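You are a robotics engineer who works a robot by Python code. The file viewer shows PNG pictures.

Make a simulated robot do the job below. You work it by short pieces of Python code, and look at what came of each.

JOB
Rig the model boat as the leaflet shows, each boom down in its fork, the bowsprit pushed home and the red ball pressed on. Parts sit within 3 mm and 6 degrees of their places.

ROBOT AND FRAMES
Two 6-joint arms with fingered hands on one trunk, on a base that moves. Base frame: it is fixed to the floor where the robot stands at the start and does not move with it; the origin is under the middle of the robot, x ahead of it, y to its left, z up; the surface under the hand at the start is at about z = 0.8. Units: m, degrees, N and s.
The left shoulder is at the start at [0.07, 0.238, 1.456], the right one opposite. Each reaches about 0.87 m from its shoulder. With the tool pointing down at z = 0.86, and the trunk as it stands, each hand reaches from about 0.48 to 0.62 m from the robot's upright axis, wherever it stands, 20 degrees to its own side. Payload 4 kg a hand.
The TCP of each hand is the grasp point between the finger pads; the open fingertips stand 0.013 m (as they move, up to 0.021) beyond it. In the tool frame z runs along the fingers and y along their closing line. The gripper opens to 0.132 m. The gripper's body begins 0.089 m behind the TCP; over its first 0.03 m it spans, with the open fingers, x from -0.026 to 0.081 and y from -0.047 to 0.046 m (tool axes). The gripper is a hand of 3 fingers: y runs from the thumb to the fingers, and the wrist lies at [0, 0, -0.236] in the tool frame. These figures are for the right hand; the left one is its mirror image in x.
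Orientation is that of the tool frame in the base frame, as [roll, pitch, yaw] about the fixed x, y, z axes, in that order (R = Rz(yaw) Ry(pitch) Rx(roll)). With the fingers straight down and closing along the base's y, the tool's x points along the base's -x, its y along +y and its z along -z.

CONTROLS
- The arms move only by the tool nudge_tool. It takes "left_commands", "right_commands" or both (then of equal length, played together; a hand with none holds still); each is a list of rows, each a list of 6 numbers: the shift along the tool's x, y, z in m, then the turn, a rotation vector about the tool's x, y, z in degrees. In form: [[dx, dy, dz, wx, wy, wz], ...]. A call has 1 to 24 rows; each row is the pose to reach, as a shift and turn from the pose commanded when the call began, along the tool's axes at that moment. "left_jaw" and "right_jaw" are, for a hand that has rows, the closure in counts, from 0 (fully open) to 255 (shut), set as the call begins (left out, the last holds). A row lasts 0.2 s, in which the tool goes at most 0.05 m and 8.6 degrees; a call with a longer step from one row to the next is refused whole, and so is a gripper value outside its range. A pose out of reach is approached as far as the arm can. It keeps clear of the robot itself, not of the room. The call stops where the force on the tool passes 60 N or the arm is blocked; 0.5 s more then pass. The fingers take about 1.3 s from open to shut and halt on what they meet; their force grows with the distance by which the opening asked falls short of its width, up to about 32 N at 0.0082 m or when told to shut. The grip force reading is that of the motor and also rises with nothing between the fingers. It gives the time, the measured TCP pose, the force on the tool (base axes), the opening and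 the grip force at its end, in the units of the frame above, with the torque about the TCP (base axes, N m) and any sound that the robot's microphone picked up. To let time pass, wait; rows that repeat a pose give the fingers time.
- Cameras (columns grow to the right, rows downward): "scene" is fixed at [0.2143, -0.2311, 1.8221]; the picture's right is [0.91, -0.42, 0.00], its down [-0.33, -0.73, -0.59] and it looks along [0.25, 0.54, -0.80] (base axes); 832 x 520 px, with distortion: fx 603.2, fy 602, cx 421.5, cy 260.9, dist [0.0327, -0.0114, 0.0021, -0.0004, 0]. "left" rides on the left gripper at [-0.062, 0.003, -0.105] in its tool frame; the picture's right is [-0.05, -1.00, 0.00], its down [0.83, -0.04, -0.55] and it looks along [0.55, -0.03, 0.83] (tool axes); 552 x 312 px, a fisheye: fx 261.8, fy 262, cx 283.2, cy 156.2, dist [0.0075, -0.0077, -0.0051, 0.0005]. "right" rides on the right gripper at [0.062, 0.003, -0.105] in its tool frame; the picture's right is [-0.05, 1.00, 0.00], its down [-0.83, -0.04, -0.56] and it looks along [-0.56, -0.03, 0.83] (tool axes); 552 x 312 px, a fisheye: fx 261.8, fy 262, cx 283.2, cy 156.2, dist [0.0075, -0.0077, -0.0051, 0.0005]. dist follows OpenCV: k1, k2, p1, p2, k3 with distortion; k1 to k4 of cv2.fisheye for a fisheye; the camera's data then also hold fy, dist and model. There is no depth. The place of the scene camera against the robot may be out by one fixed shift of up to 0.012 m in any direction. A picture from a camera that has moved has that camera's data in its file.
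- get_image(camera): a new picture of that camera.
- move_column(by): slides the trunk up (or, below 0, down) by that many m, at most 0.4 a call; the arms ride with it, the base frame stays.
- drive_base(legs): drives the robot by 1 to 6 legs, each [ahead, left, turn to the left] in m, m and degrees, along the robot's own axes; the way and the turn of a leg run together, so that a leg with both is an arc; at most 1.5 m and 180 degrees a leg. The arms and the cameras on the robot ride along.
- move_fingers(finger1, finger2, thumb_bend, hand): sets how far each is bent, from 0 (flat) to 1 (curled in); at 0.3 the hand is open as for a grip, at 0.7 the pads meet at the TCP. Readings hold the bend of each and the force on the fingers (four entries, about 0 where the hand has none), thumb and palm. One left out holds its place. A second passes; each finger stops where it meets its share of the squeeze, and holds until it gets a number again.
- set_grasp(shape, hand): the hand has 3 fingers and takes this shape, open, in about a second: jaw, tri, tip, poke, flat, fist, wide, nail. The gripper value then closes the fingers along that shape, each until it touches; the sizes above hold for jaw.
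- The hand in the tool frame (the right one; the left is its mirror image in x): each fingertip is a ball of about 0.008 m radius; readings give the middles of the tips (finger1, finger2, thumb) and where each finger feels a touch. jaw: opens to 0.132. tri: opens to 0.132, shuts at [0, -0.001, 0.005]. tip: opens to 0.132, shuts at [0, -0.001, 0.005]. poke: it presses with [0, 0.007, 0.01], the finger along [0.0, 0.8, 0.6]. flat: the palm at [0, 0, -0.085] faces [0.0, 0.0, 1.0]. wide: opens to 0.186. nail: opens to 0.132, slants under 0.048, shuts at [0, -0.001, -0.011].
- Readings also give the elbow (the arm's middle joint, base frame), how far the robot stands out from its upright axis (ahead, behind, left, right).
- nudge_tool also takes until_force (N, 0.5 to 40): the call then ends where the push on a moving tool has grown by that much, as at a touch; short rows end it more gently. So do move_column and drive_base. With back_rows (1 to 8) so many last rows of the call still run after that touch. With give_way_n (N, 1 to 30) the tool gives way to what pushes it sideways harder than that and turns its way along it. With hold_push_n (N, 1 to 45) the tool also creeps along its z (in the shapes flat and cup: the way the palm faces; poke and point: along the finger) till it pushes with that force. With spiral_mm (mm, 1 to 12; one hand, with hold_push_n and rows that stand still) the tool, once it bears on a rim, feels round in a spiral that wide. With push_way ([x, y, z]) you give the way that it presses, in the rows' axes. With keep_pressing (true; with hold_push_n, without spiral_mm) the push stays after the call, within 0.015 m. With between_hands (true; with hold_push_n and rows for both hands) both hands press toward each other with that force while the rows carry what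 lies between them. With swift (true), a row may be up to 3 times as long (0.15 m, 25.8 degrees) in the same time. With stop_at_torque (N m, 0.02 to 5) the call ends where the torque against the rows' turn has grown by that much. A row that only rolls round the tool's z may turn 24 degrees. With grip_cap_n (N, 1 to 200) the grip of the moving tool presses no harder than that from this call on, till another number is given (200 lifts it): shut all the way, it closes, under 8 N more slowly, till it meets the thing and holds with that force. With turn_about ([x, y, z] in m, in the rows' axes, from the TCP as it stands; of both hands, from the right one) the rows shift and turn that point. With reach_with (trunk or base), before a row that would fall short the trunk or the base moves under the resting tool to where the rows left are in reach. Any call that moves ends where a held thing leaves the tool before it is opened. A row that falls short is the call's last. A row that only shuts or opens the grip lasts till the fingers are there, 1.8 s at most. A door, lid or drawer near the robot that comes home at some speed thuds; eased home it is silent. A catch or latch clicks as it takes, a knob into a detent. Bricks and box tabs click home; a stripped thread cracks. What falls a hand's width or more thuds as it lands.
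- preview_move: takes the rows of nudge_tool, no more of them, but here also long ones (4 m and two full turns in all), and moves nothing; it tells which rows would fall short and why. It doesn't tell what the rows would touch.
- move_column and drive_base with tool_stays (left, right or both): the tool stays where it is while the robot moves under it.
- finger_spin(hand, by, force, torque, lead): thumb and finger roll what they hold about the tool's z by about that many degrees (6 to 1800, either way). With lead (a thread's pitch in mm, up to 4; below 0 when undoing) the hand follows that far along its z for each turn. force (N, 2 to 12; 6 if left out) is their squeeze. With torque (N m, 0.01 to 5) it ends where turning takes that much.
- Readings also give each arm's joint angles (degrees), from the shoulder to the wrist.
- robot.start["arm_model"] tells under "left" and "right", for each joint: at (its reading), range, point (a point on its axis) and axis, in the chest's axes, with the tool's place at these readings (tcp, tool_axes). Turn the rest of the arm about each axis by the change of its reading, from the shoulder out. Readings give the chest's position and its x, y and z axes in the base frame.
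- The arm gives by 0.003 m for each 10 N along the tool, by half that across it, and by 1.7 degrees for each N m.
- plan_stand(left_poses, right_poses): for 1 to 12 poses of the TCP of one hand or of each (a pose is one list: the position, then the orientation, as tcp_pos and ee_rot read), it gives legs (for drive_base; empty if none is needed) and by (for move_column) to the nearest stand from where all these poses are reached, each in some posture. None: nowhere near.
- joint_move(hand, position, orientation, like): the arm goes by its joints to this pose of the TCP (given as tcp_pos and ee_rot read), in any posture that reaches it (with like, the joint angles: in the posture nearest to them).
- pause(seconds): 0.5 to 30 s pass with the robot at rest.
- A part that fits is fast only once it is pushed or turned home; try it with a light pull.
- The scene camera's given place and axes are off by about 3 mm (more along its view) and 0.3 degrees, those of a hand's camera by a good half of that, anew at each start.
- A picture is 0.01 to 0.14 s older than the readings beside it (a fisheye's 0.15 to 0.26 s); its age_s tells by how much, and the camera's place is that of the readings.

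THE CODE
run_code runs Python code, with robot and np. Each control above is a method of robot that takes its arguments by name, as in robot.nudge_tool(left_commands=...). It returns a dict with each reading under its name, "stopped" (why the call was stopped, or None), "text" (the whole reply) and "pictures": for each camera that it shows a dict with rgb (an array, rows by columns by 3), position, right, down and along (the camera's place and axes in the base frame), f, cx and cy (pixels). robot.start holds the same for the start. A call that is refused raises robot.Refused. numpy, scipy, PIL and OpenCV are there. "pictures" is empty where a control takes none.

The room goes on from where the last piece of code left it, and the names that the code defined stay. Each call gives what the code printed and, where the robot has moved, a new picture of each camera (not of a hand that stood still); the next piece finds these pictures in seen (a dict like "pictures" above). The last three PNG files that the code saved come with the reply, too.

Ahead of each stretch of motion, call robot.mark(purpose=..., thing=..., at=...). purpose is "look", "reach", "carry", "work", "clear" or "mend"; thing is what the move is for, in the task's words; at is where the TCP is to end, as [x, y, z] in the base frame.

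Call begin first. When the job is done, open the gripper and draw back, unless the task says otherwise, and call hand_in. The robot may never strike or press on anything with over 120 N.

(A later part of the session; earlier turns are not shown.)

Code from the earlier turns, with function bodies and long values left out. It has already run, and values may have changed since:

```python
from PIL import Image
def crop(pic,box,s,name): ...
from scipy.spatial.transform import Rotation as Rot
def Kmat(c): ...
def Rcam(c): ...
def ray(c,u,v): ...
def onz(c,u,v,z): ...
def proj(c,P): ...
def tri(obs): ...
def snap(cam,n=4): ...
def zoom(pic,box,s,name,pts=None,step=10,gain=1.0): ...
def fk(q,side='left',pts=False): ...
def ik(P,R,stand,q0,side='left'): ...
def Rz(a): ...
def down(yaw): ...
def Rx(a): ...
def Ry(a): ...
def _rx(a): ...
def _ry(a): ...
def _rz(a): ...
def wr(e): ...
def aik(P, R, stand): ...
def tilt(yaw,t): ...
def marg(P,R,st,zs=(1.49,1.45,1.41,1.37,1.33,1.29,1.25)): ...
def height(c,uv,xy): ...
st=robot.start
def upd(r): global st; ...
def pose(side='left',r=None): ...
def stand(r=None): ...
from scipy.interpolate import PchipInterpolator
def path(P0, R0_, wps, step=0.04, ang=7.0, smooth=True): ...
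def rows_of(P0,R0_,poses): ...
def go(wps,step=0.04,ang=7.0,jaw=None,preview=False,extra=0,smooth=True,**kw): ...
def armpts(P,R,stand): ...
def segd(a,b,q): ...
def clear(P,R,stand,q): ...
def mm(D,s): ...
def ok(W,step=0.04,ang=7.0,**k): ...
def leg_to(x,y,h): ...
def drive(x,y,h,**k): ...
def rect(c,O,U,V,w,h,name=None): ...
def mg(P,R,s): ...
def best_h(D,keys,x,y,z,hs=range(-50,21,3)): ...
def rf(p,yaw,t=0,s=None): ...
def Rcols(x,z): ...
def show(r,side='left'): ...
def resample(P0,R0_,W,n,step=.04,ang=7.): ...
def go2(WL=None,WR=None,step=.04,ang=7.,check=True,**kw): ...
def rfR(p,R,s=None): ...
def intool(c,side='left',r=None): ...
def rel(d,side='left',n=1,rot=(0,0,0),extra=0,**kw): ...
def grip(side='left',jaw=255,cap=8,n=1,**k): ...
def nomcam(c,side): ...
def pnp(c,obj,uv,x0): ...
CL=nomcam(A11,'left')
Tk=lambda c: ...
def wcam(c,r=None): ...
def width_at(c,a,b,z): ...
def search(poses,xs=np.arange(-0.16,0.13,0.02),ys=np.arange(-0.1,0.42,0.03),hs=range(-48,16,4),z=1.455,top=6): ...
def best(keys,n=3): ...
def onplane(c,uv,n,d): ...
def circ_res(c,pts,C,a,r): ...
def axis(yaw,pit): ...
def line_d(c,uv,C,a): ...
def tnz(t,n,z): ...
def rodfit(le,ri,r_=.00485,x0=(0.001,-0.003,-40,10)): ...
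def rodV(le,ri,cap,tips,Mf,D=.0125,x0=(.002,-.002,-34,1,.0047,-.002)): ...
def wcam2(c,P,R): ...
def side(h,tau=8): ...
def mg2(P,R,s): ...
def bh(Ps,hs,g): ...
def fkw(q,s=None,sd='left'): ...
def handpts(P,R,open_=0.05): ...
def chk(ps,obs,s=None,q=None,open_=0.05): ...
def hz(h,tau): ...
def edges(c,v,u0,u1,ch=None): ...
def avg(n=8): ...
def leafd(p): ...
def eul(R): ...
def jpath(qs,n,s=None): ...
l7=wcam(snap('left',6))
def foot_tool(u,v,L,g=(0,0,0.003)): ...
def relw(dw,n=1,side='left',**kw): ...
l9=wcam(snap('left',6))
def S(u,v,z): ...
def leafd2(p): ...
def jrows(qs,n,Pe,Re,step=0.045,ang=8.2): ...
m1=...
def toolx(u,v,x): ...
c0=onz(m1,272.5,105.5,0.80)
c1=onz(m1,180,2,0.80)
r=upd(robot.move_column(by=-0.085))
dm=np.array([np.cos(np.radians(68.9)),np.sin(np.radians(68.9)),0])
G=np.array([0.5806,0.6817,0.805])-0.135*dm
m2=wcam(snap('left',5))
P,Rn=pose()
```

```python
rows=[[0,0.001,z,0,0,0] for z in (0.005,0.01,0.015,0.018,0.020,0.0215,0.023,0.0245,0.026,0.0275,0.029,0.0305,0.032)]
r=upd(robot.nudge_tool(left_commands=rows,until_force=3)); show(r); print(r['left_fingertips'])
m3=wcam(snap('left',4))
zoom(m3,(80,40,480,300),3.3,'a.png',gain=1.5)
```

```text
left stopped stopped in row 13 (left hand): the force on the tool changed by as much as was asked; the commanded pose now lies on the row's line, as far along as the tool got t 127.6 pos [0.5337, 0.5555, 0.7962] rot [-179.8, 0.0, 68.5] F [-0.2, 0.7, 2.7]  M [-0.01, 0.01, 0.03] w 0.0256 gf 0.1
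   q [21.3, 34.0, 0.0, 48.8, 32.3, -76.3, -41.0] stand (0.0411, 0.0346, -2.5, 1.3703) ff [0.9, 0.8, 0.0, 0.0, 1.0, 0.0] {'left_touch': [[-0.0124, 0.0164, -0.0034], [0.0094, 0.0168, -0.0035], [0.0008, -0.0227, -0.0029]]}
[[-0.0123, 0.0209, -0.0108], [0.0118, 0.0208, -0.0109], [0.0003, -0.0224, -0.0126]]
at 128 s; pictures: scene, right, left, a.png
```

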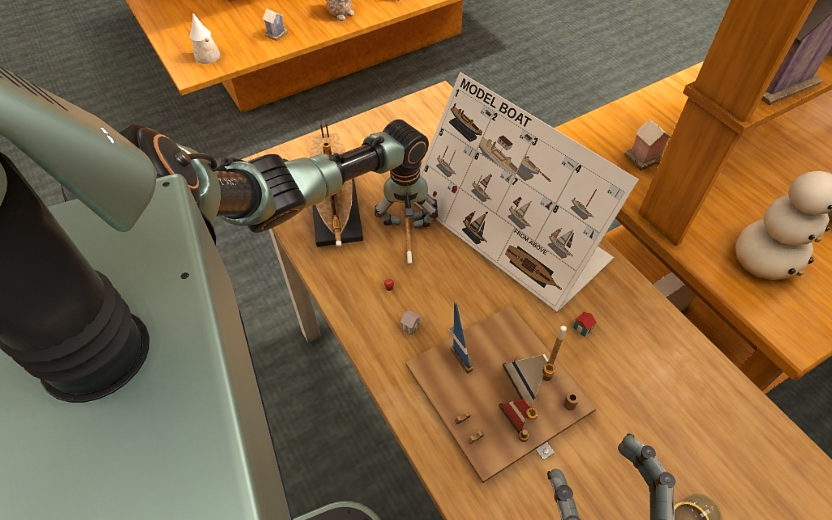

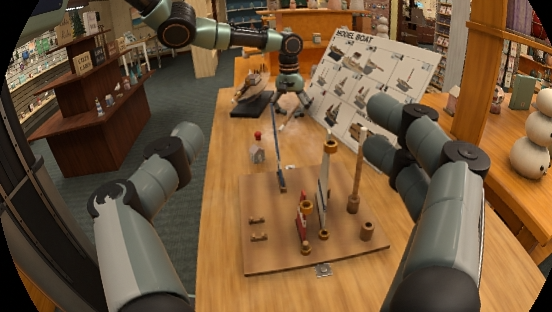

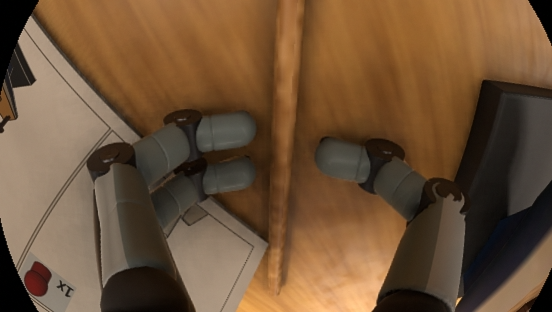

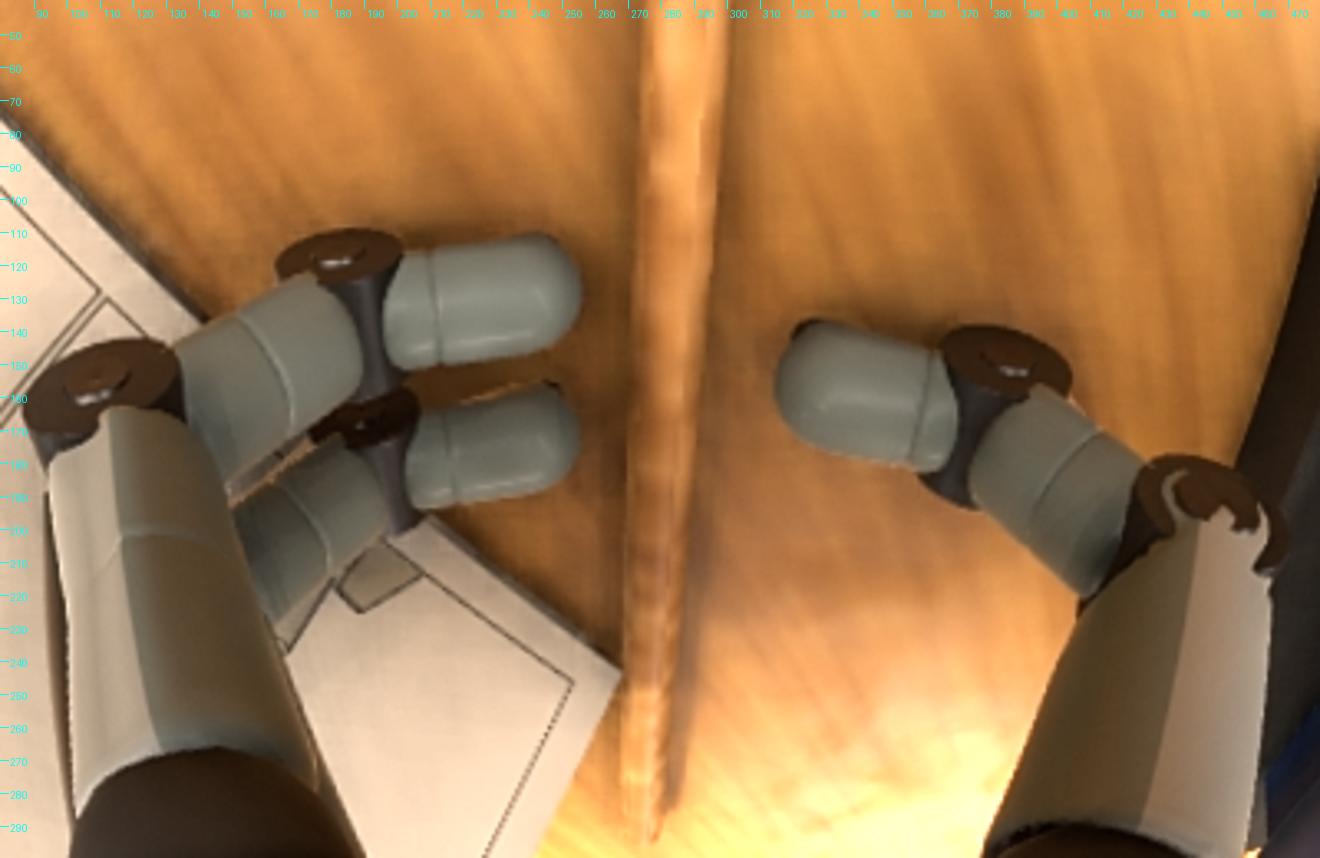

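```python
r=upd(robot.nudge_tool(left_commands=[[0,0,0,0,0,0]]*2,left_jaw=255,grip_cap_n=5,hold_push_n=3)); show(r); print(r['left_fingertips'],r['left_bend'])
m4=wcam(snap('left',4))
zoom(m4,(200,80,380,220),7,'a.png',gain=1.5)
```

```text
left stopped None t 128.5 pos [0.5335, 0.5556, 0.7959] rot [-179.8, 0.0, 68.6] F [-1.1, 0.4, 2.9] [-0.41, -0.08, 2.37] M [0.0, 0.01, 0.01] w 0.0095 gf 0.0
   q [21.4, 34.0, 0.0, 48.7, 32.2, -76.3, -41.0] stand (0.0411, 0.0346, -2.5, 1.3703) ff [1.1, 0.8, 0.1, 0.0, 2.0, 0.0] {'left_touch': [[-0.0119, 0.0083, -0.0036], [0.0103, 0.0098, -0.0039], [-0.0002, -0.0132, -0.0043]]}
[[-0.0109, 0.0109, -0.0104], [0.0122, 0.0108, -0.0108], [0.0003, -0.014, -0.0124]] [0.73, 0.73, 0.57]
at 129 s; pictures: scene, right, left, a.png
```

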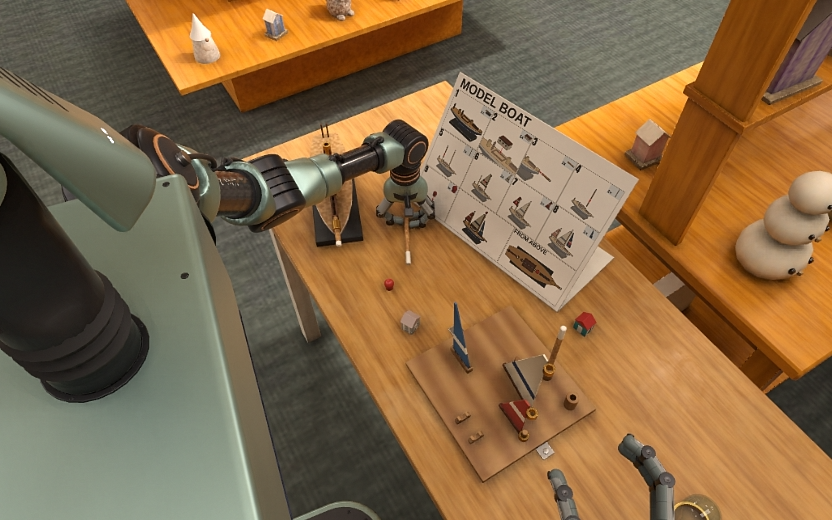

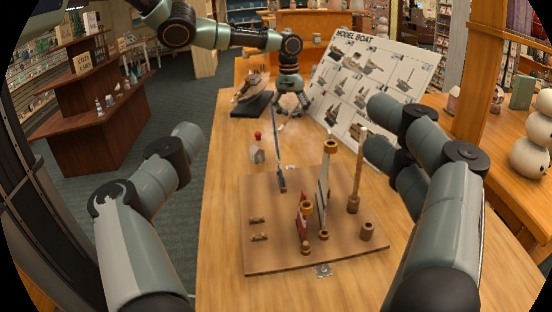

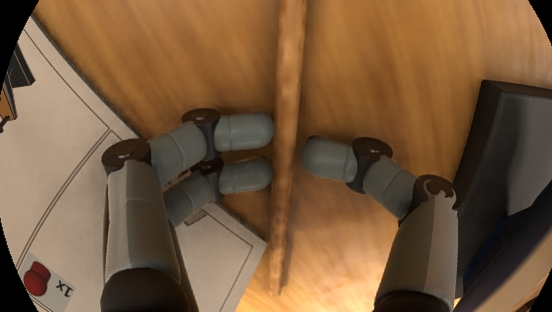

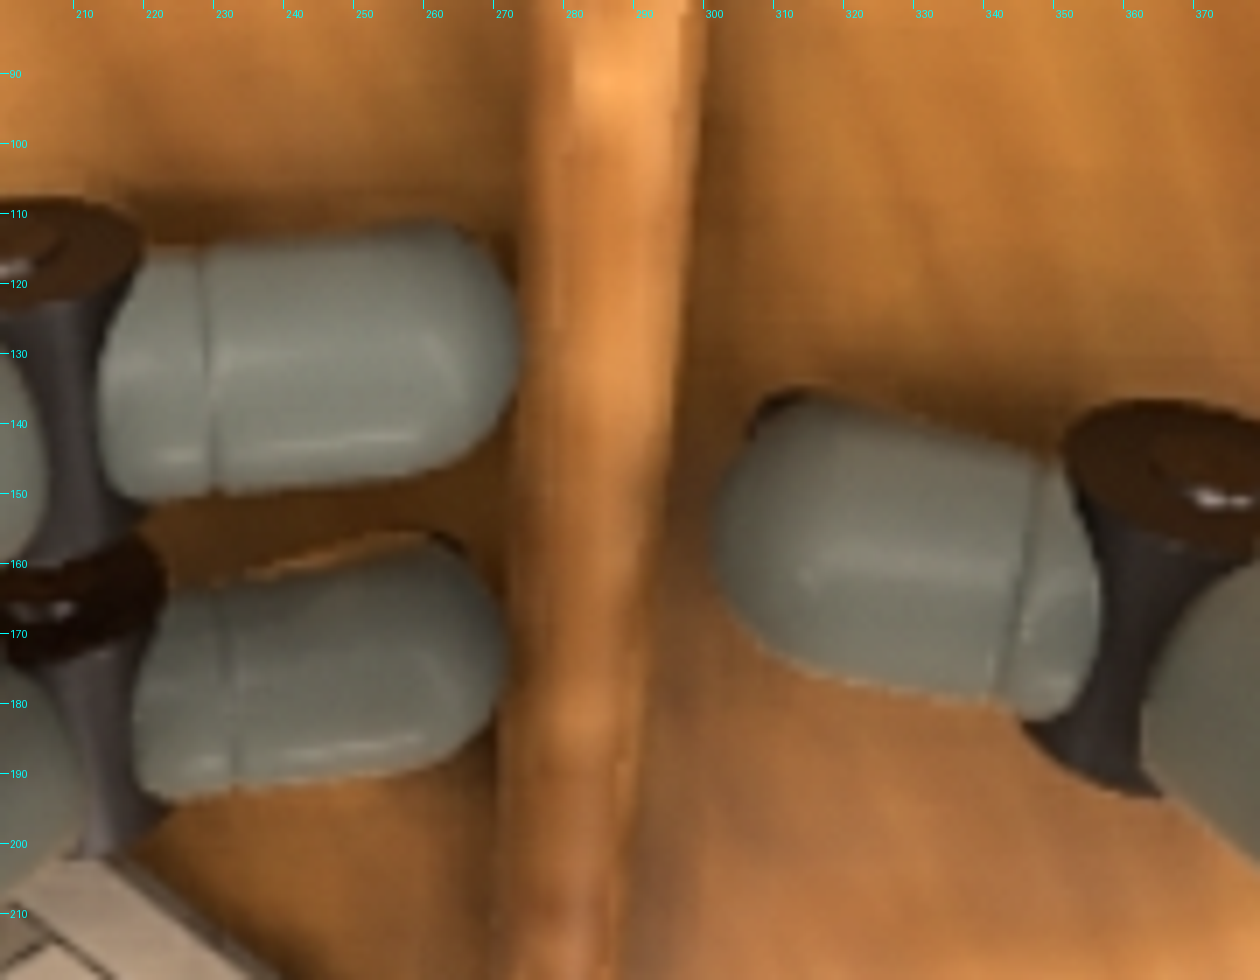

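```python
r=upd(robot.nudge_tool(left_commands=[[0,0,0,0,0,0]]*3,left_jaw=255,grip_cap_n=6,hold_push_n=3)); show(r); print(r['left_fingertips'],r['left_bend'])
m4=wcam(snap('left',4))
zoom(m4,(200,80,380,220),7,'a.png',gain=1.5)
```

```text
left stopped None t 129.3 pos [0.534, 0.5551, 0.7957] rot [-179.8, 0.0, 68.5] F [1.0, 0.8, 2.6] [0.7, 0.44, 2.02] M [-0.07, -0.03, -0.07] w 0.0048 gf 6.2
   q [21.4, 33.9, 0.0, 48.7, 32.2, -76.2, -41.0] stand (0.0411, 0.0346, -2.5, 1.3703) ff [3.2, 3.1, 0.0, 0.0, 4.3, 0.1] {'left_touch': [[-0.0122, 0.0045, -0.008], [0.0131, 0.0047, -0.0081], [0.0002, -0.0068, -0.0099]]}
[[-0.012, 0.009, -0.0107], [0.0113, 0.0091, -0.0107], [-0.0003, -0.0135, -0.0132]] [0.74, 0.74, 0.9]
at 129 s; pictures: scene, right, left, a.png
```

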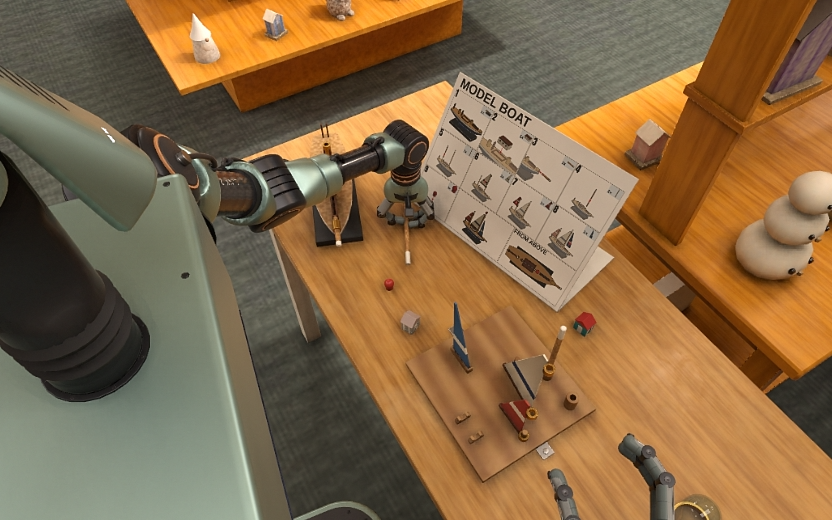

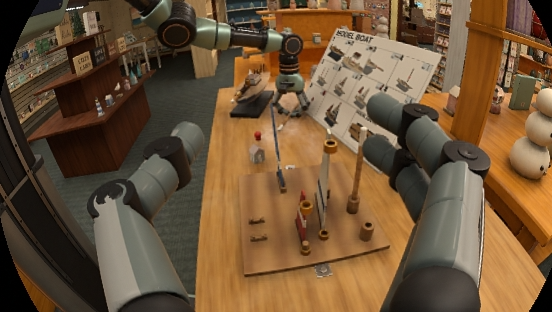

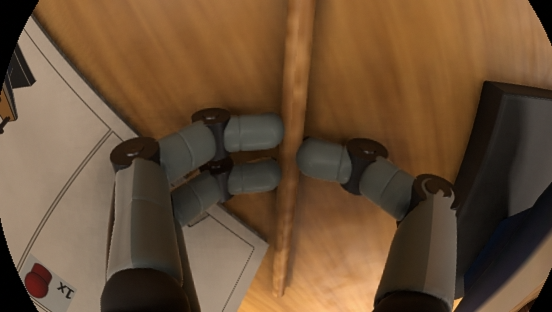

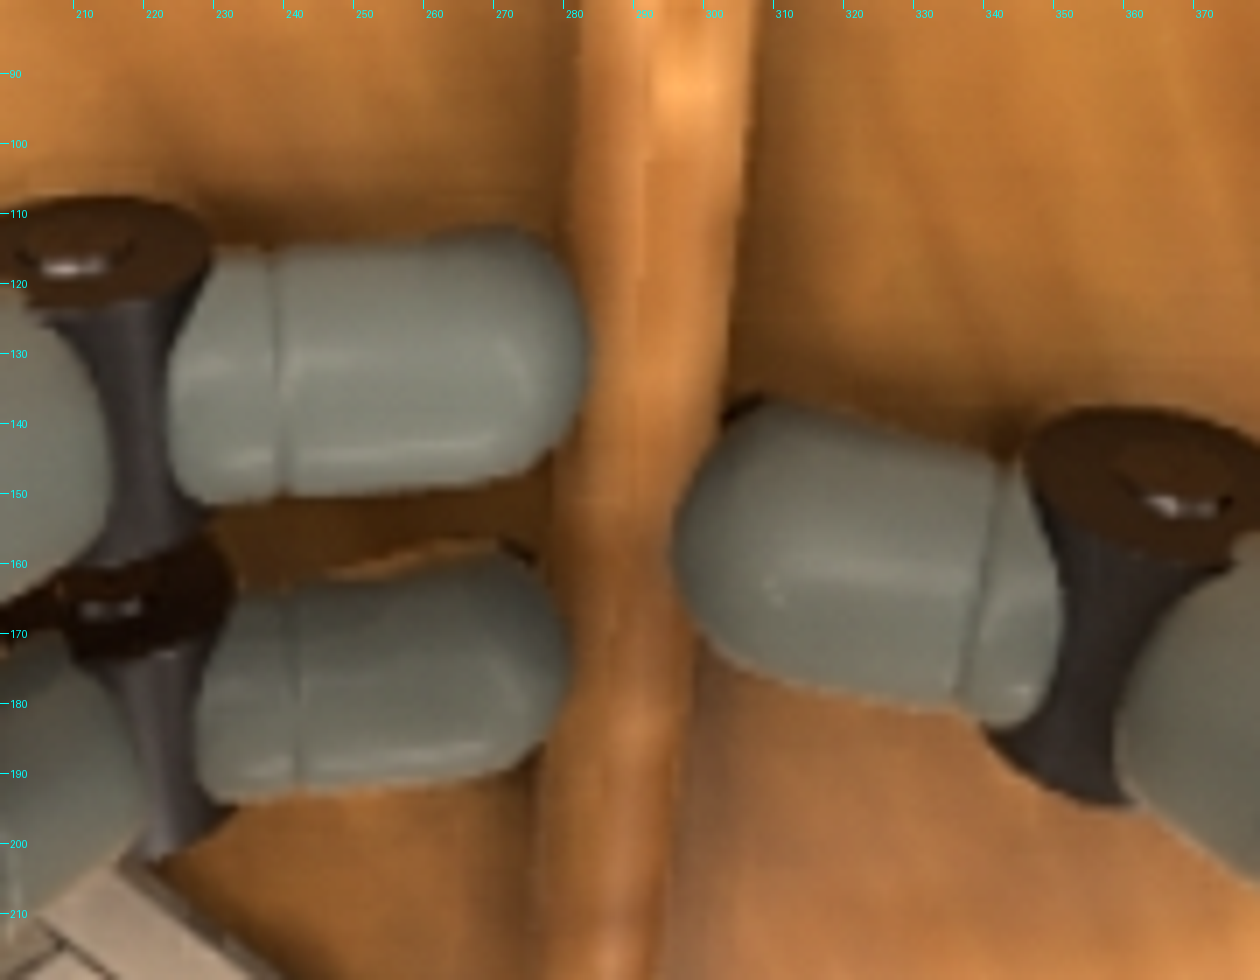

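```python
r=upd(robot.nudge_tool(left_commands=[[0,0,-z,0,0,0] for z in (0.004,0.009,0.014)])); show(r); print(r['left_fingertips'],r['left_bend'])
m5=wcam(snap('left',5))
zoom(m5,(200,0,380,312),3.5,'a.png',gain=1.5)
```

```text
left stopped None t 130.3 pos [0.5351, 0.5556, 0.8098] rot [-179.8, 0.0, 68.6] F [0.2, 0.1, -0.5]  M [0.0, -0.01, 0.0] w 0.0046 gf 6.0
   q [20.2, 35.0, 0.0, 52.6, 33.1, -78.7, -39.5] stand (0.0411, 0.0346, -2.5, 1.3703) ff [2.2, 2.3, 0.1, 0.1, 4.2, 0.0] {'left_touch': [[-0.012, 0.0022, -0.0105], [0.0123, 0.0021, -0.0096], [-0.0009, -0.0069, -0.0104]]}
[[-0.012, 0.009, -0.0107], [0.0113, 0.0091, -0.0107], [0.0004, -0.0135, -0.0119]] [0.74, 0.74, 0.89]
at 130 s; pictures: scene, right, left, a.png
```

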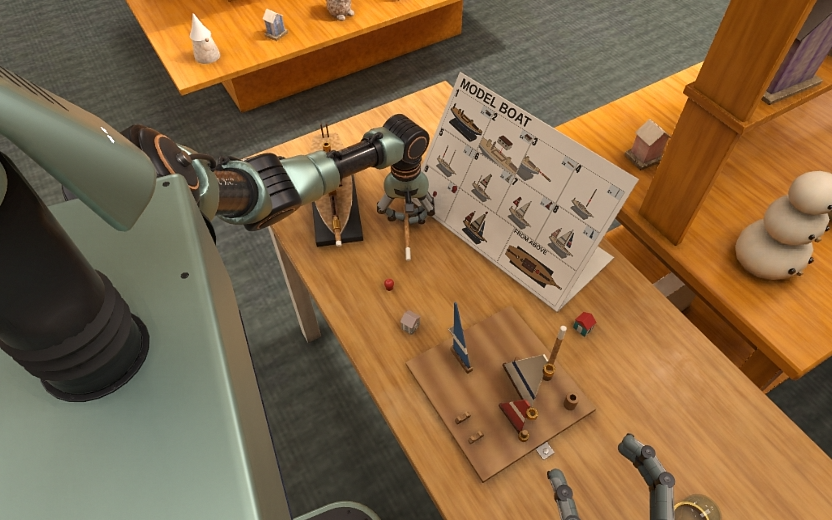

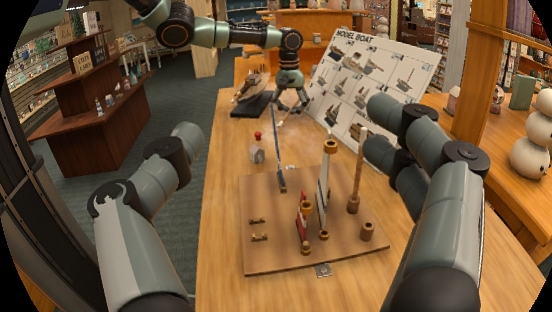

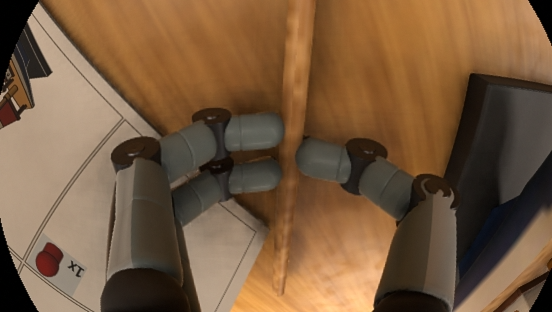

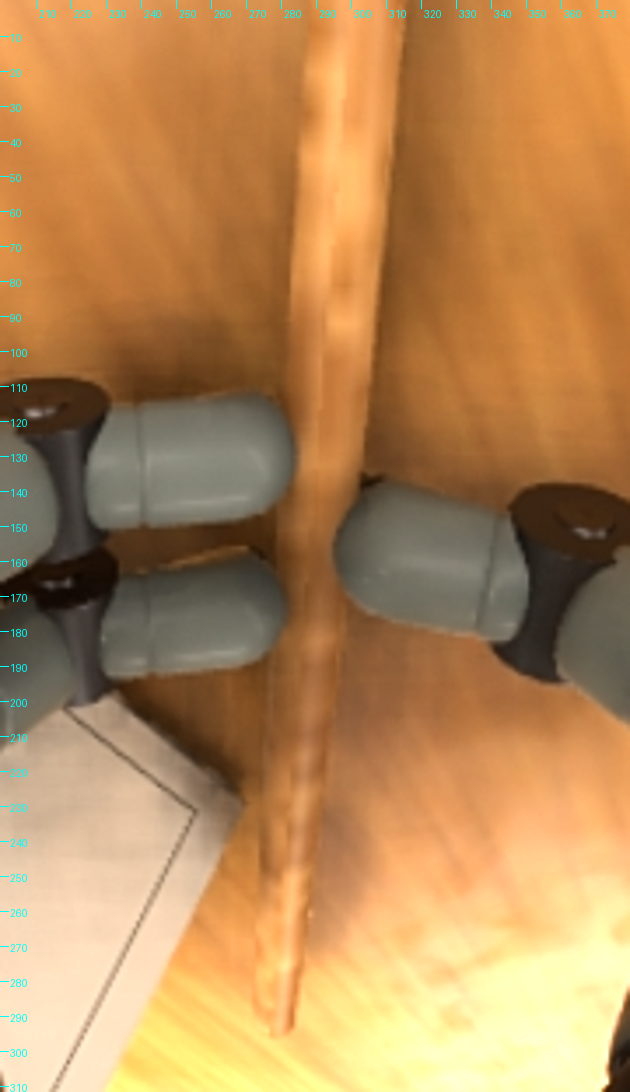

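```python
r=upd(robot.nudge_tool(left_commands=[[0,0,-z,0,0,0] for z in (0.001,0.002)],grip_cap_n=9)); show(r); print(r['left_fingertips'],r['left_bend'])
m6=wcam(snap('left',5))
r=upd(robot.pause(seconds=3)); show(r); print(r['left_fingertips'],r['left_bend'])
m7=wcam(snap('left',5))
a=np.hstack([c['rgb'][0:312,255:330] for c in (m5,m6,m7)])
Image.fromarray(np.clip(a*1.4,0,255).astype(np.uint8)).resize((225*4,312*4),Image.BICUBIC).save('a.png')
```

```text
left stopped None t 131.1 pos [0.5352, 0.5562, 0.8129] rot [-179.8, 0.0, 68.6] F [-0.2, -0.4, -0.8]  M [0.01, 0.02, 0.0] w 0.0039 gf 8.7
   q [20.0, 35.2, 0.0, 53.0, 33.4, -79.1, -39.4] stand (0.0411, 0.0346, -2.5, 1.3703) ff [3.9, 3.7, 0.0, 0.0, 7.7, 0.0] {'left_touch': [[-0.0119, 0.0022, -0.0099], [0.013, 0.0021, -0.01], [0.0005, -0.0057, -0.0102]]}
[[-0.013, 0.008, -0.0109], [0.0114, 0.0086, -0.0111], [0.0004, -0.0135, -0.0119]] [0.74, 0.74, 0.89]
left stopped None t 134.1 pos [0.5351, 0.5563, 0.8127] rot [-179.8, 0.0, 68.5] F [0.7, -0.4, 0.3] [-0.04, -0.13, -0.23] M [0.0, 0.04, 0.0] w 0.0039 gf 9.1
   q [20.0, 35.2, 0.0, 53.0, 33.3, -79.1, -39.4] stand (0.0411, 0.0346, -2.5, 1.3703) ff [3.7, 3.9, 0.0, 0.0, 7.7, 0.1] {'left_touch': [[-0.0115, 0.0026, -0.0104], [0.0126, 0.0026, -0.0103], [0.0006, -0.0059, -0.0105]]}
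[[-0.013, 0.008, -0.0109], [0.0114, 0.0086, -0.0111], [0.0004, -0.0135, -0.0119]] [0.74, 0.74, 0.89]
at 134 s; pictures: scene, right, a.png
```

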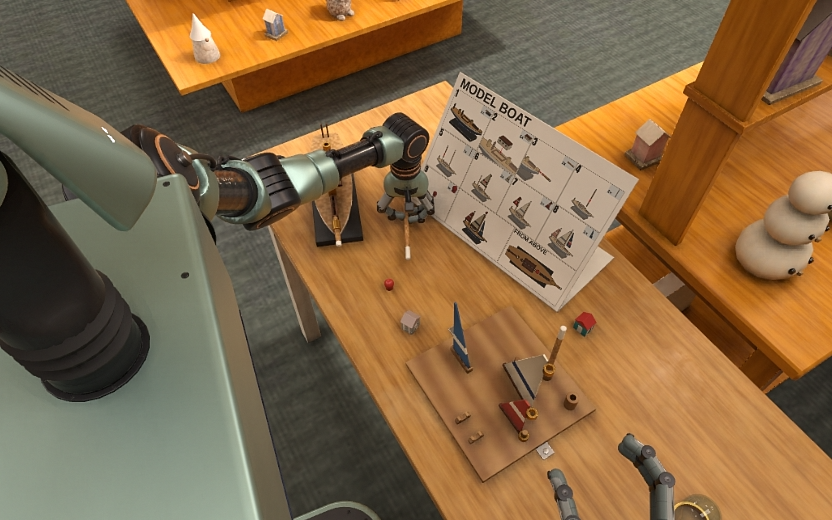

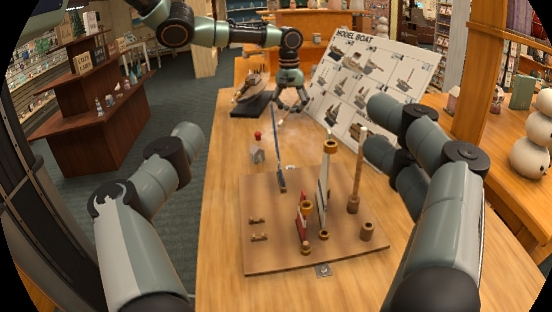

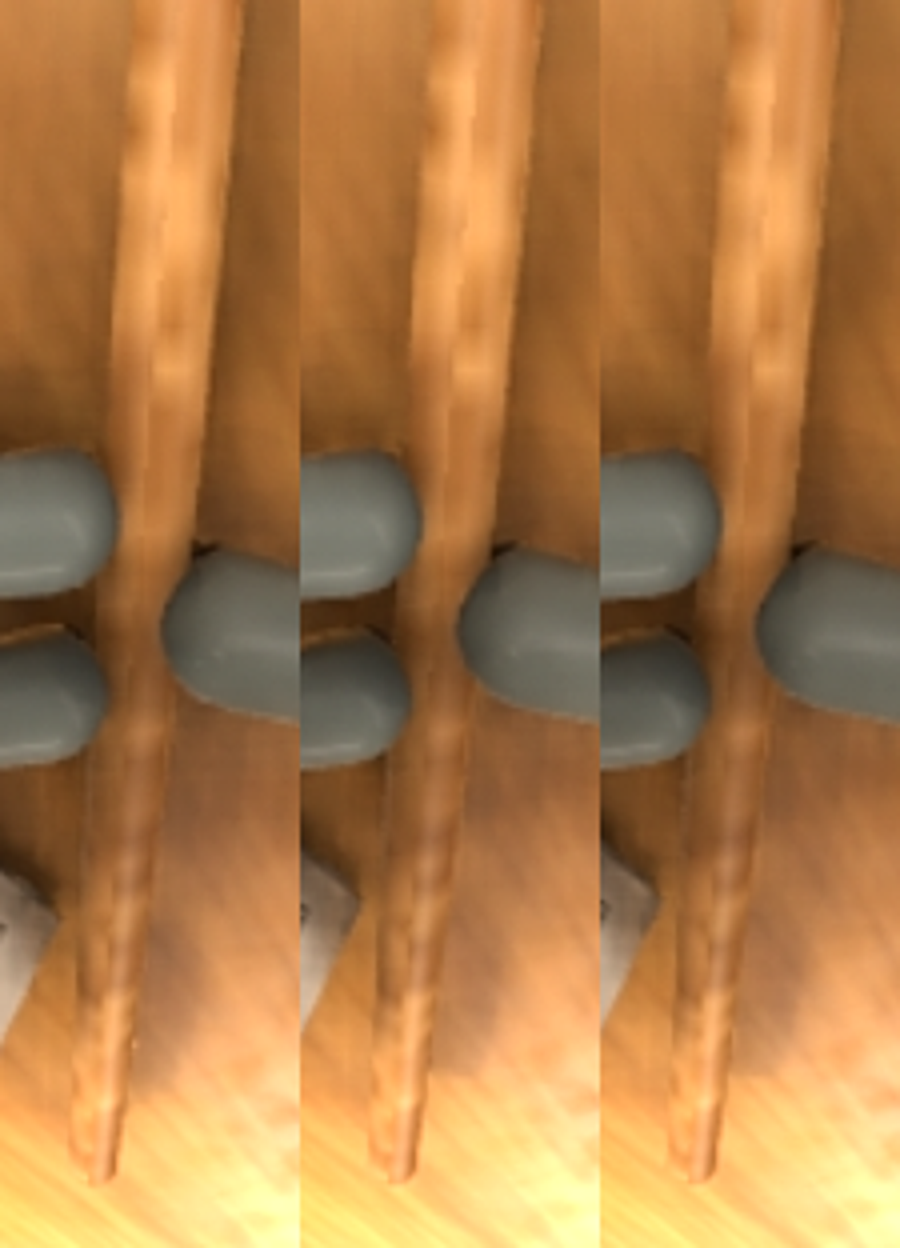

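```python
s=stand(); P,Rn=pose(); q=np.array(st['left_joint angles'])
def toolz(u,v,z):
    o=np.array(CL['position']); d=ray(CL,u,v); return o+d*(z-o[2])/d[2]
zoom(m7,(255,260,305,312),14,'a.png',gain=1.3,step=5)
print(toolz(279.5,293,-0.0095),toolz(301.5,2,-0.0095),toolz(290,150,-0.0095))
FT=np.array([0.133,-0.003,-0.0095]); CT=np.array([-0.117,-0.002,-0.0095])
Pl=np.array([0.52,0.55,0.95]); ql,_=ik(Pl,Rn,s,q); print(ql.round())
Re=side(75,0); Pe=np.array([0.3985,0.633,0.906+0.028])-Re@FT; qe,e=ik(Pe,Re,s,[-28,40,0,112,125,92,10]); print(Pe,qe.round(),e)
qm=(ql+qe)/2; qm[0]=-12; qm[1]=48; qm[3]=108; qm[5]=-8; qm[4]=90
f=PchipInterpolator([0,.5,1],np.array([ql,qm,qe]))
for t in np.linspace(0,1,13):
    Pq,Rq=fkw(f(t)); hp=handpts(Pq,Rq,0.02); ms=[Pq+Rq@(FT*a+CT*(1-a)) for a in np.linspace(0,1,11)]
    print(Pq.round(3),Rq[:,0].round(2),'foot',ms[-1].round(3),'cap',ms[0].round(3),'minz',hp[:,2].min().round(3),'leaf',round(min(leafd2(p) for p in hp),3),round(min(leafd2(p) for p in ms),3))
```

```text
[ 0.1286 -0.0035 -0.0095] [-0.0621 -0.0023 -0.0095] [-0.002  -0.0023 -0.0095]
[ 13.  48.   0.  80.  46. -97. -26.]
[0.3981 0.643  1.067 ] [-29.  44.   0. 113. 129.  93.  12.] 1.1349484825804893e-11
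[0.52 0.55 0.95] [ 0.37  0.93 -0.  ] foot [0.566 0.675 0.96 ] cap [0.475 0.442 0.96 ] minz 0.937 leaf 0.095 0.078
[0.561 0.499 0.95 ] [ 0.39  0.92 -0.01] foot [0.608 0.623 0.957] cap [0.511 0.393 0.96 ] minz 0.93 leaf 0.081 0.047
[0.593 0.442 0.967] [ 0.4   0.91 -0.06] foot [0.64  0.567 0.965] cap [0.541 0.338 0.982] minz 0.94 leaf 0.083 0.042
[0.616 0.391 0.998] [ 0.39  0.91 -0.16] foot [0.659 0.516 0.982] cap [0.563 0.289 1.022] minz 0.965 leaf 0.098 0.05
[0.63  0.355 1.038] [ 0.36  0.89 -0.28] foot [0.669 0.477 1.003] cap [0.58  0.255 1.075] minz 0.992 leaf 0.119 0.064
[0.638 0.342 1.08 ] [ 0.31  0.85 -0.43] foot [0.67  0.458 1.022] cap [0.593 0.247 1.132] minz 1.017 leaf 0.138 0.079
[0.643 0.356 1.114] [ 0.24  0.77 -0.59] foot [0.665 0.461 1.035] cap [0.605 0.268 1.182] minz 1.042 leaf 0.147 0.088
[0.641 0.394 1.137] [ 0.16  0.66 -0.73] foot [0.653 0.482 1.037] cap [0.612 0.316 1.22 ] minz 1.063 leaf 0.148 0.093
[0.627 0.446 1.147] [ 0.09  0.53 -0.85] foot [0.631 0.513 1.031] cap [0.607 0.382 1.243] minz 1.07 leaf 0.148 0.099
[0.598 0.506 1.142] [ 0.04  0.37 -0.93] foot [0.595 0.549 1.015] cap [0.585 0.458 1.248] minz 1.063 leaf 0.149 0.109
[0.549 0.565 1.123] [ 0.01  0.22 -0.98] foot [0.545 0.586 0.991] cap [0.542 0.532 1.235] minz 1.056 leaf 0.159 0.127
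[0.482 0.613 1.095] [ 0.    0.09 -1.  ] foot [0.479 0.616 0.962] cap [0.478 0.594 1.211] minz 1.048 leaf 0.183 0.158
[0.398 0.643 1.067] [ 0. -0. -1.] foot [0.399 0.633 0.934] cap [0.398 0.633 1.184] minz 1.039 leaf 0.223 0.212
at 134 s; pictures: a.png
```

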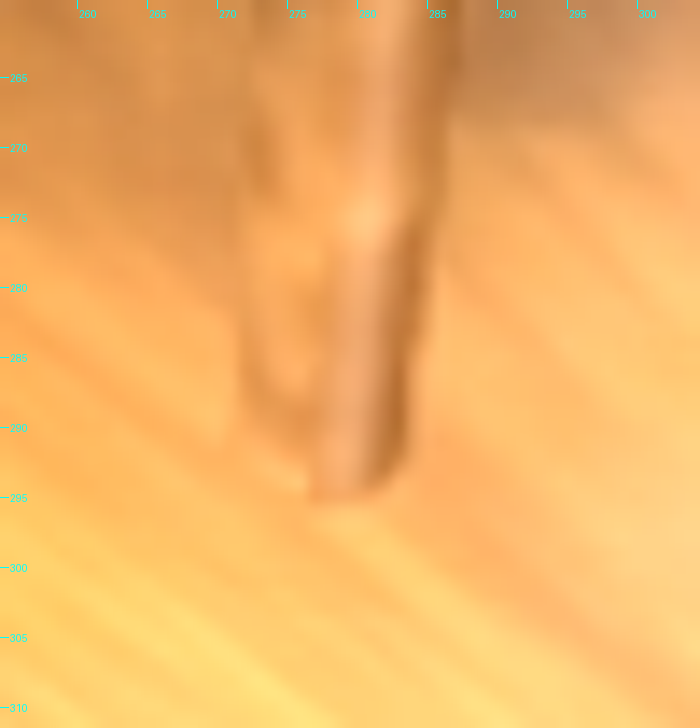

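```python
def jposes(qs,A0,B0,step=0.045,ang=8.0):
    qs=np.array(qs,float); f=PchipInterpolator(np.linspace(0,1,len(qs)),qs)
    A=fkw(f(0)); B=fkw(f(1))
    d0=A0[0]-A[0]; d1=B0[0]-B[0]; w0=Rot.from_matrix(A0[1]@A[1].T).as_rotvec(); w1=Rot.from_matrix(B0[1]@B[1].T).as_rotvec()
    def g(t):
        p,R=fkw(f(t)); return (p+d0*(1-t)+d1*t,Rot.from_rotvec(w0*(1-t)+w1*t).as_matrix()@R)
    tf=np.linspace(0,1,121); pf=[g(t) for t in tf]
    u=np.r_[0,np.cumsum([max(np.linalg.norm(pf[i+1][0]-pf[i][0])/step,np.degrees(Rot.from_matrix(pf[i][1].T@pf[i+1][1]).magnitude())/ang) for i in range(120)])]
    n=int(np.ceil(u[-1]))
    return [g(t) for t in np.interp(np.linspace(0,u[-1],n+1),u,tf)][1:]
def play(ps,**kw):
    rows=rows_of(*pose(),ps); pv=robot.preview_move(left_commands=rows)['text']
    if 'every row' not in pv: print('NOT MOVED',pv); return None
    r=upd(robot.nudge_tool(left_commands=rows,**kw)); show(r); return r
FT=np.array([0.125,-0.002,-0.0095])
Pe=np.array([0.3985,0.633,0.906+0.028])-Re@FT; qe,e=ik(Pe,Re,s,qe)
Pl=np.array([0.522,0.545,0.955]); ql,_=ik(Pl,Rn,s,q)
lift=[(P+[0,0,0.008],Rn),(P+[0,0,0.024],Rn),(P+[-0.003,0,0.052],Rn),(P+[-0.008,-0.002,0.088],Rn),(P+[-0.013,-0.005,0.12],Rn),(Pl,Rn)]
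ps=lift+jposes([ql,qm,qe],(Pl,Rn),(Pe,Re)); print(len(ps))
robot.mark(purpose='carry',thing='long mast',at=[0.398,0.642,1.0])
if play(ps[:14]):
    if 'left_touch' in st and play(ps[14:]):
        n1=wcam(snap('left',6))
        zoom(n1,(225,215,335,312),9,'b.png',gain=1.3,step=5)
```

```text
32
left stopped None t 137.5 pos [0.6311, 0.3506, 1.0453] rot [120.0, 17.3, 67.8] F [0.0, 0.5, -0.7]  M [0.03, -0.02, 0.03] w 0.0034 gf 9.0
   q [-6.4, 50.2, 0.0, 104.2, 77.8, -35.8, -12.5] stand (0.0411, 0.0346, -2.5, 1.3703) ff [3.4, 3.4, 0.0, 0.1, 7.1, 0.0] {'left_touch': [[-0.0113, 0.0019, -0.01], [0.0108, 0.0022, -0.0102], [-0.0002, -0.0059, -0.0096]]}
left stopped None t 141.6 pos [0.395, 0.6398, 1.0581] rot [104.3, 89.8, 179.3] F [-0.1, 0.7, 0.1]  M [-0.02, 0.01, 0.05] w 0.0037 gf 8.9
   q [-30.2, 42.7, 0.0, 112.8, 127.7, 93.3, 12.5] stand (0.0411, 0.0346, -2.5, 1.3696) ff [3.7, 3.8, 0.0, 0.0, 7.9, 0.0] {'left_touch': [[-0.012, 0.0034, -0.0072], [0.0123, 0.0013, -0.007], [0.0011, -0.006, -0.0066]]}
at 142 s; pictures: scene, right, left, b.png
```

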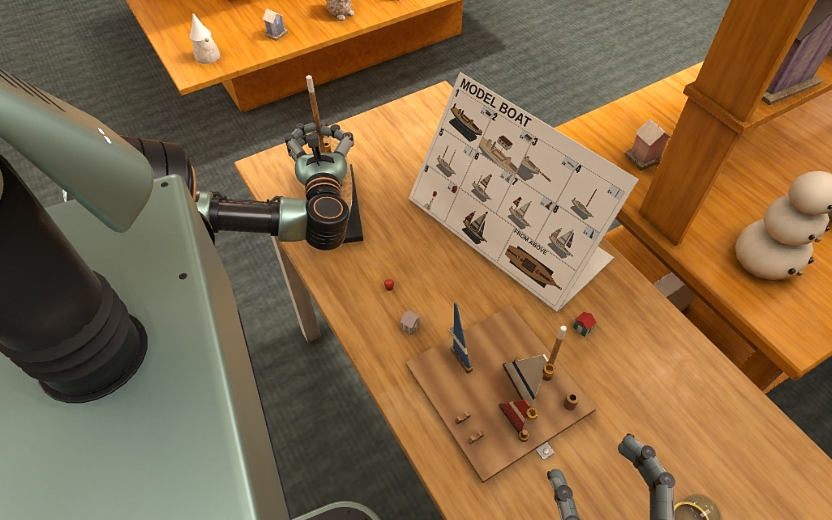

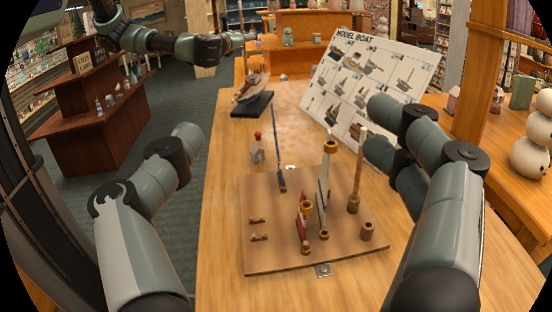

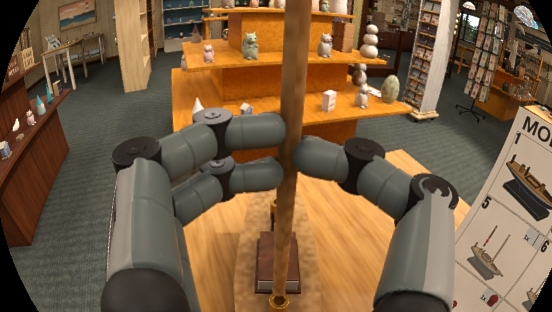

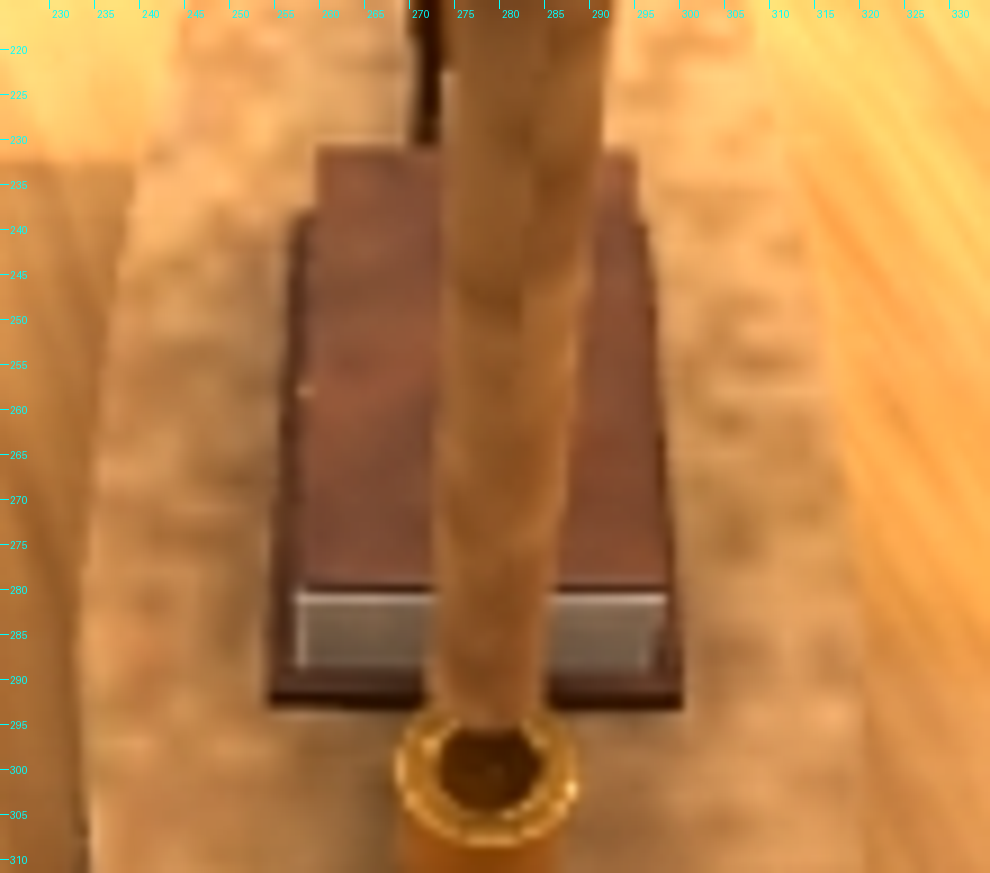

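```python
P,Rn=pose()
print(tri([(l7,272,290.3),(l9,275.3,272.7),(n1,278.7,300)]))
for z in (0.9,0.905,0.91): print(z,onz(n1,278.7,300,z).round(4),[round(width_at(c,a,b,z)*1e3,2) for c,a,b in ((l7,(264.7,290.5),(279.3,290.5)),(l9,(267.6,272.5),(283.1,272.9)),(n1,(268.5,300),(289,300.4)))])
ft=toolz(278.7,290,-0.009); print(ft,P+Rn@ft)
sock=onz(n1,278.7,300,0.907); los=Rn@(ft-CL['position']); los/=-los[2]; print(los)
d=sock-los*0.007-(P+Rn@ft); print(d)
relw(d,n=3)
n2=wcam(snap('left',8))
zoom(n2,(250,260,310,312),16,'b.png',gain=1.4,step=5)
```

```text
(array([0.3976, 0.6319, 0.9099]), [array([-0.5,  0.3]), array([-0.8, -0.5]), array([1.7, 0.2])])
0.9 [0.3978 0.6368 0.9   ] [np.float64(18.29), np.float64(18.07), np.float64(18.03)]
0.905 [0.397  0.6346 0.905 ] [np.float64(18.01), np.float64(17.77), np.float64(17.62)]
0.91 [0.3963 0.6324 0.91  ] [np.float64(17.73), np.float64(17.47), np.float64(17.21)]
[ 0.1243 -0.0027 -0.009 ] [0.3949 0.6304 0.9338]
[ 0.1627  0.4851 -1.    ]
[ 0.0007 -0.0001 -0.0198]
left stopped None t 142.7 pos [0.3969, 0.6376, 1.0409] rot [16.1, 89.8, 91.1] F [-0.6, -0.5, 6.1]  M [-0.03, 0.0, -0.02] w 0.0035 gf 8.6
   q [-28.2, 38.7, 0.0, 108.9, 124.1, 89.8, 13.0] stand (0.0411, 0.0346, -2.5, 1.3701) ff [4.0, 4.4, 0.0, 0.1, 9.4, 0.1] {'left_touch': [[-0.0109, 0.0024, -0.0055], [0.0125, 0.0027, -0.0049], [-0.0013, -0.0054, -0.0061]]}
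at 143 s; pictures: scene, right, left, b.png
```

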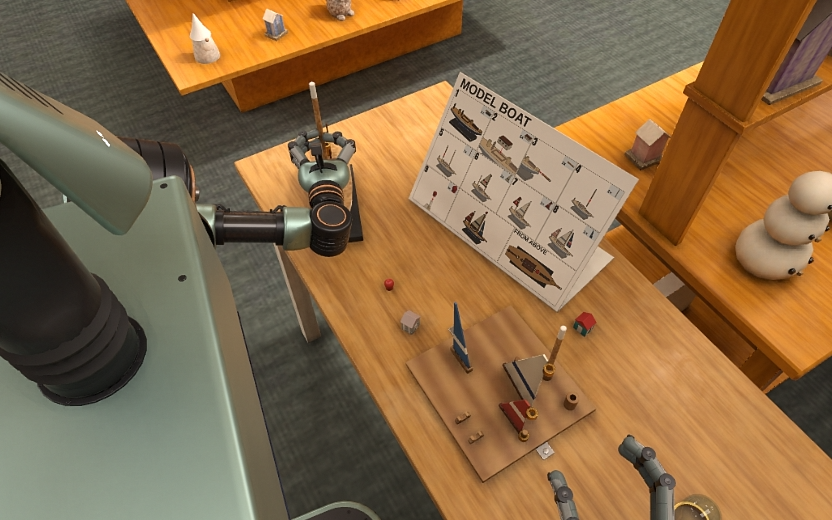

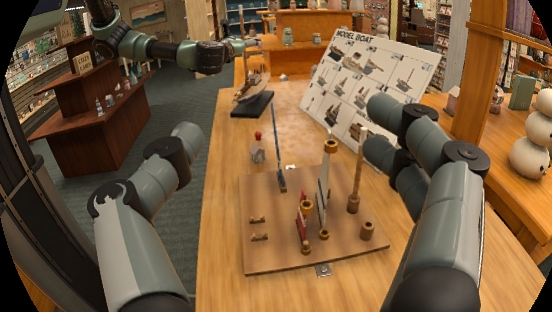

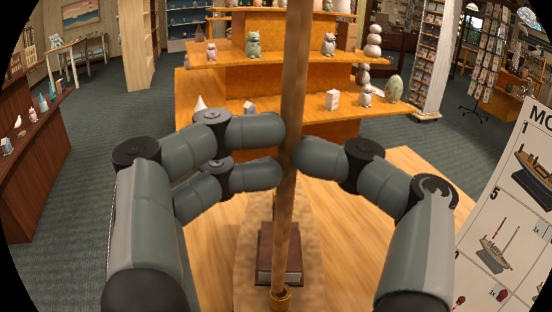

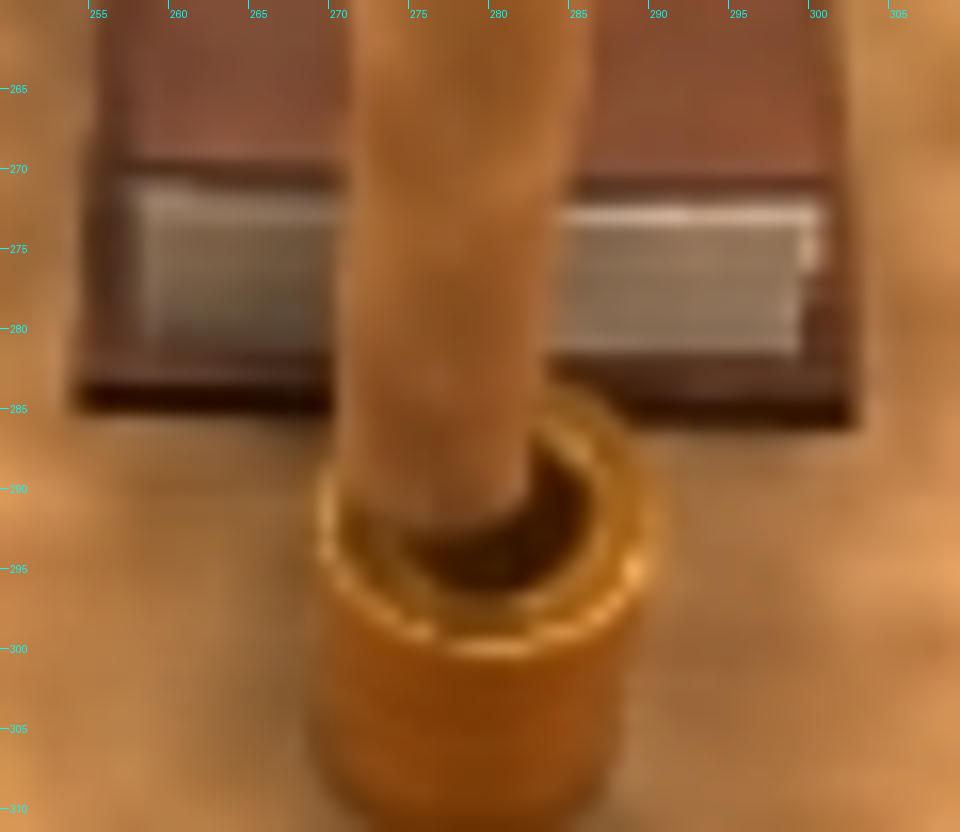

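```python
a=np.hstack([c['rgb'][0:312,255:330] for c in (m7,n1,n2)])
Image.fromarray(np.clip(a*1.7,0,255).astype(np.uint8)).resize((225*4,312*4),Image.BICUBIC).save('a.png')
n2r=snap('right',6); n2s=snap('scene',5)
zoom(n2r,(225,0,285,110),10,'b.png',gain=1.3,step=5)
```

```text
at 143 s; pictures: a.png, b.png
```

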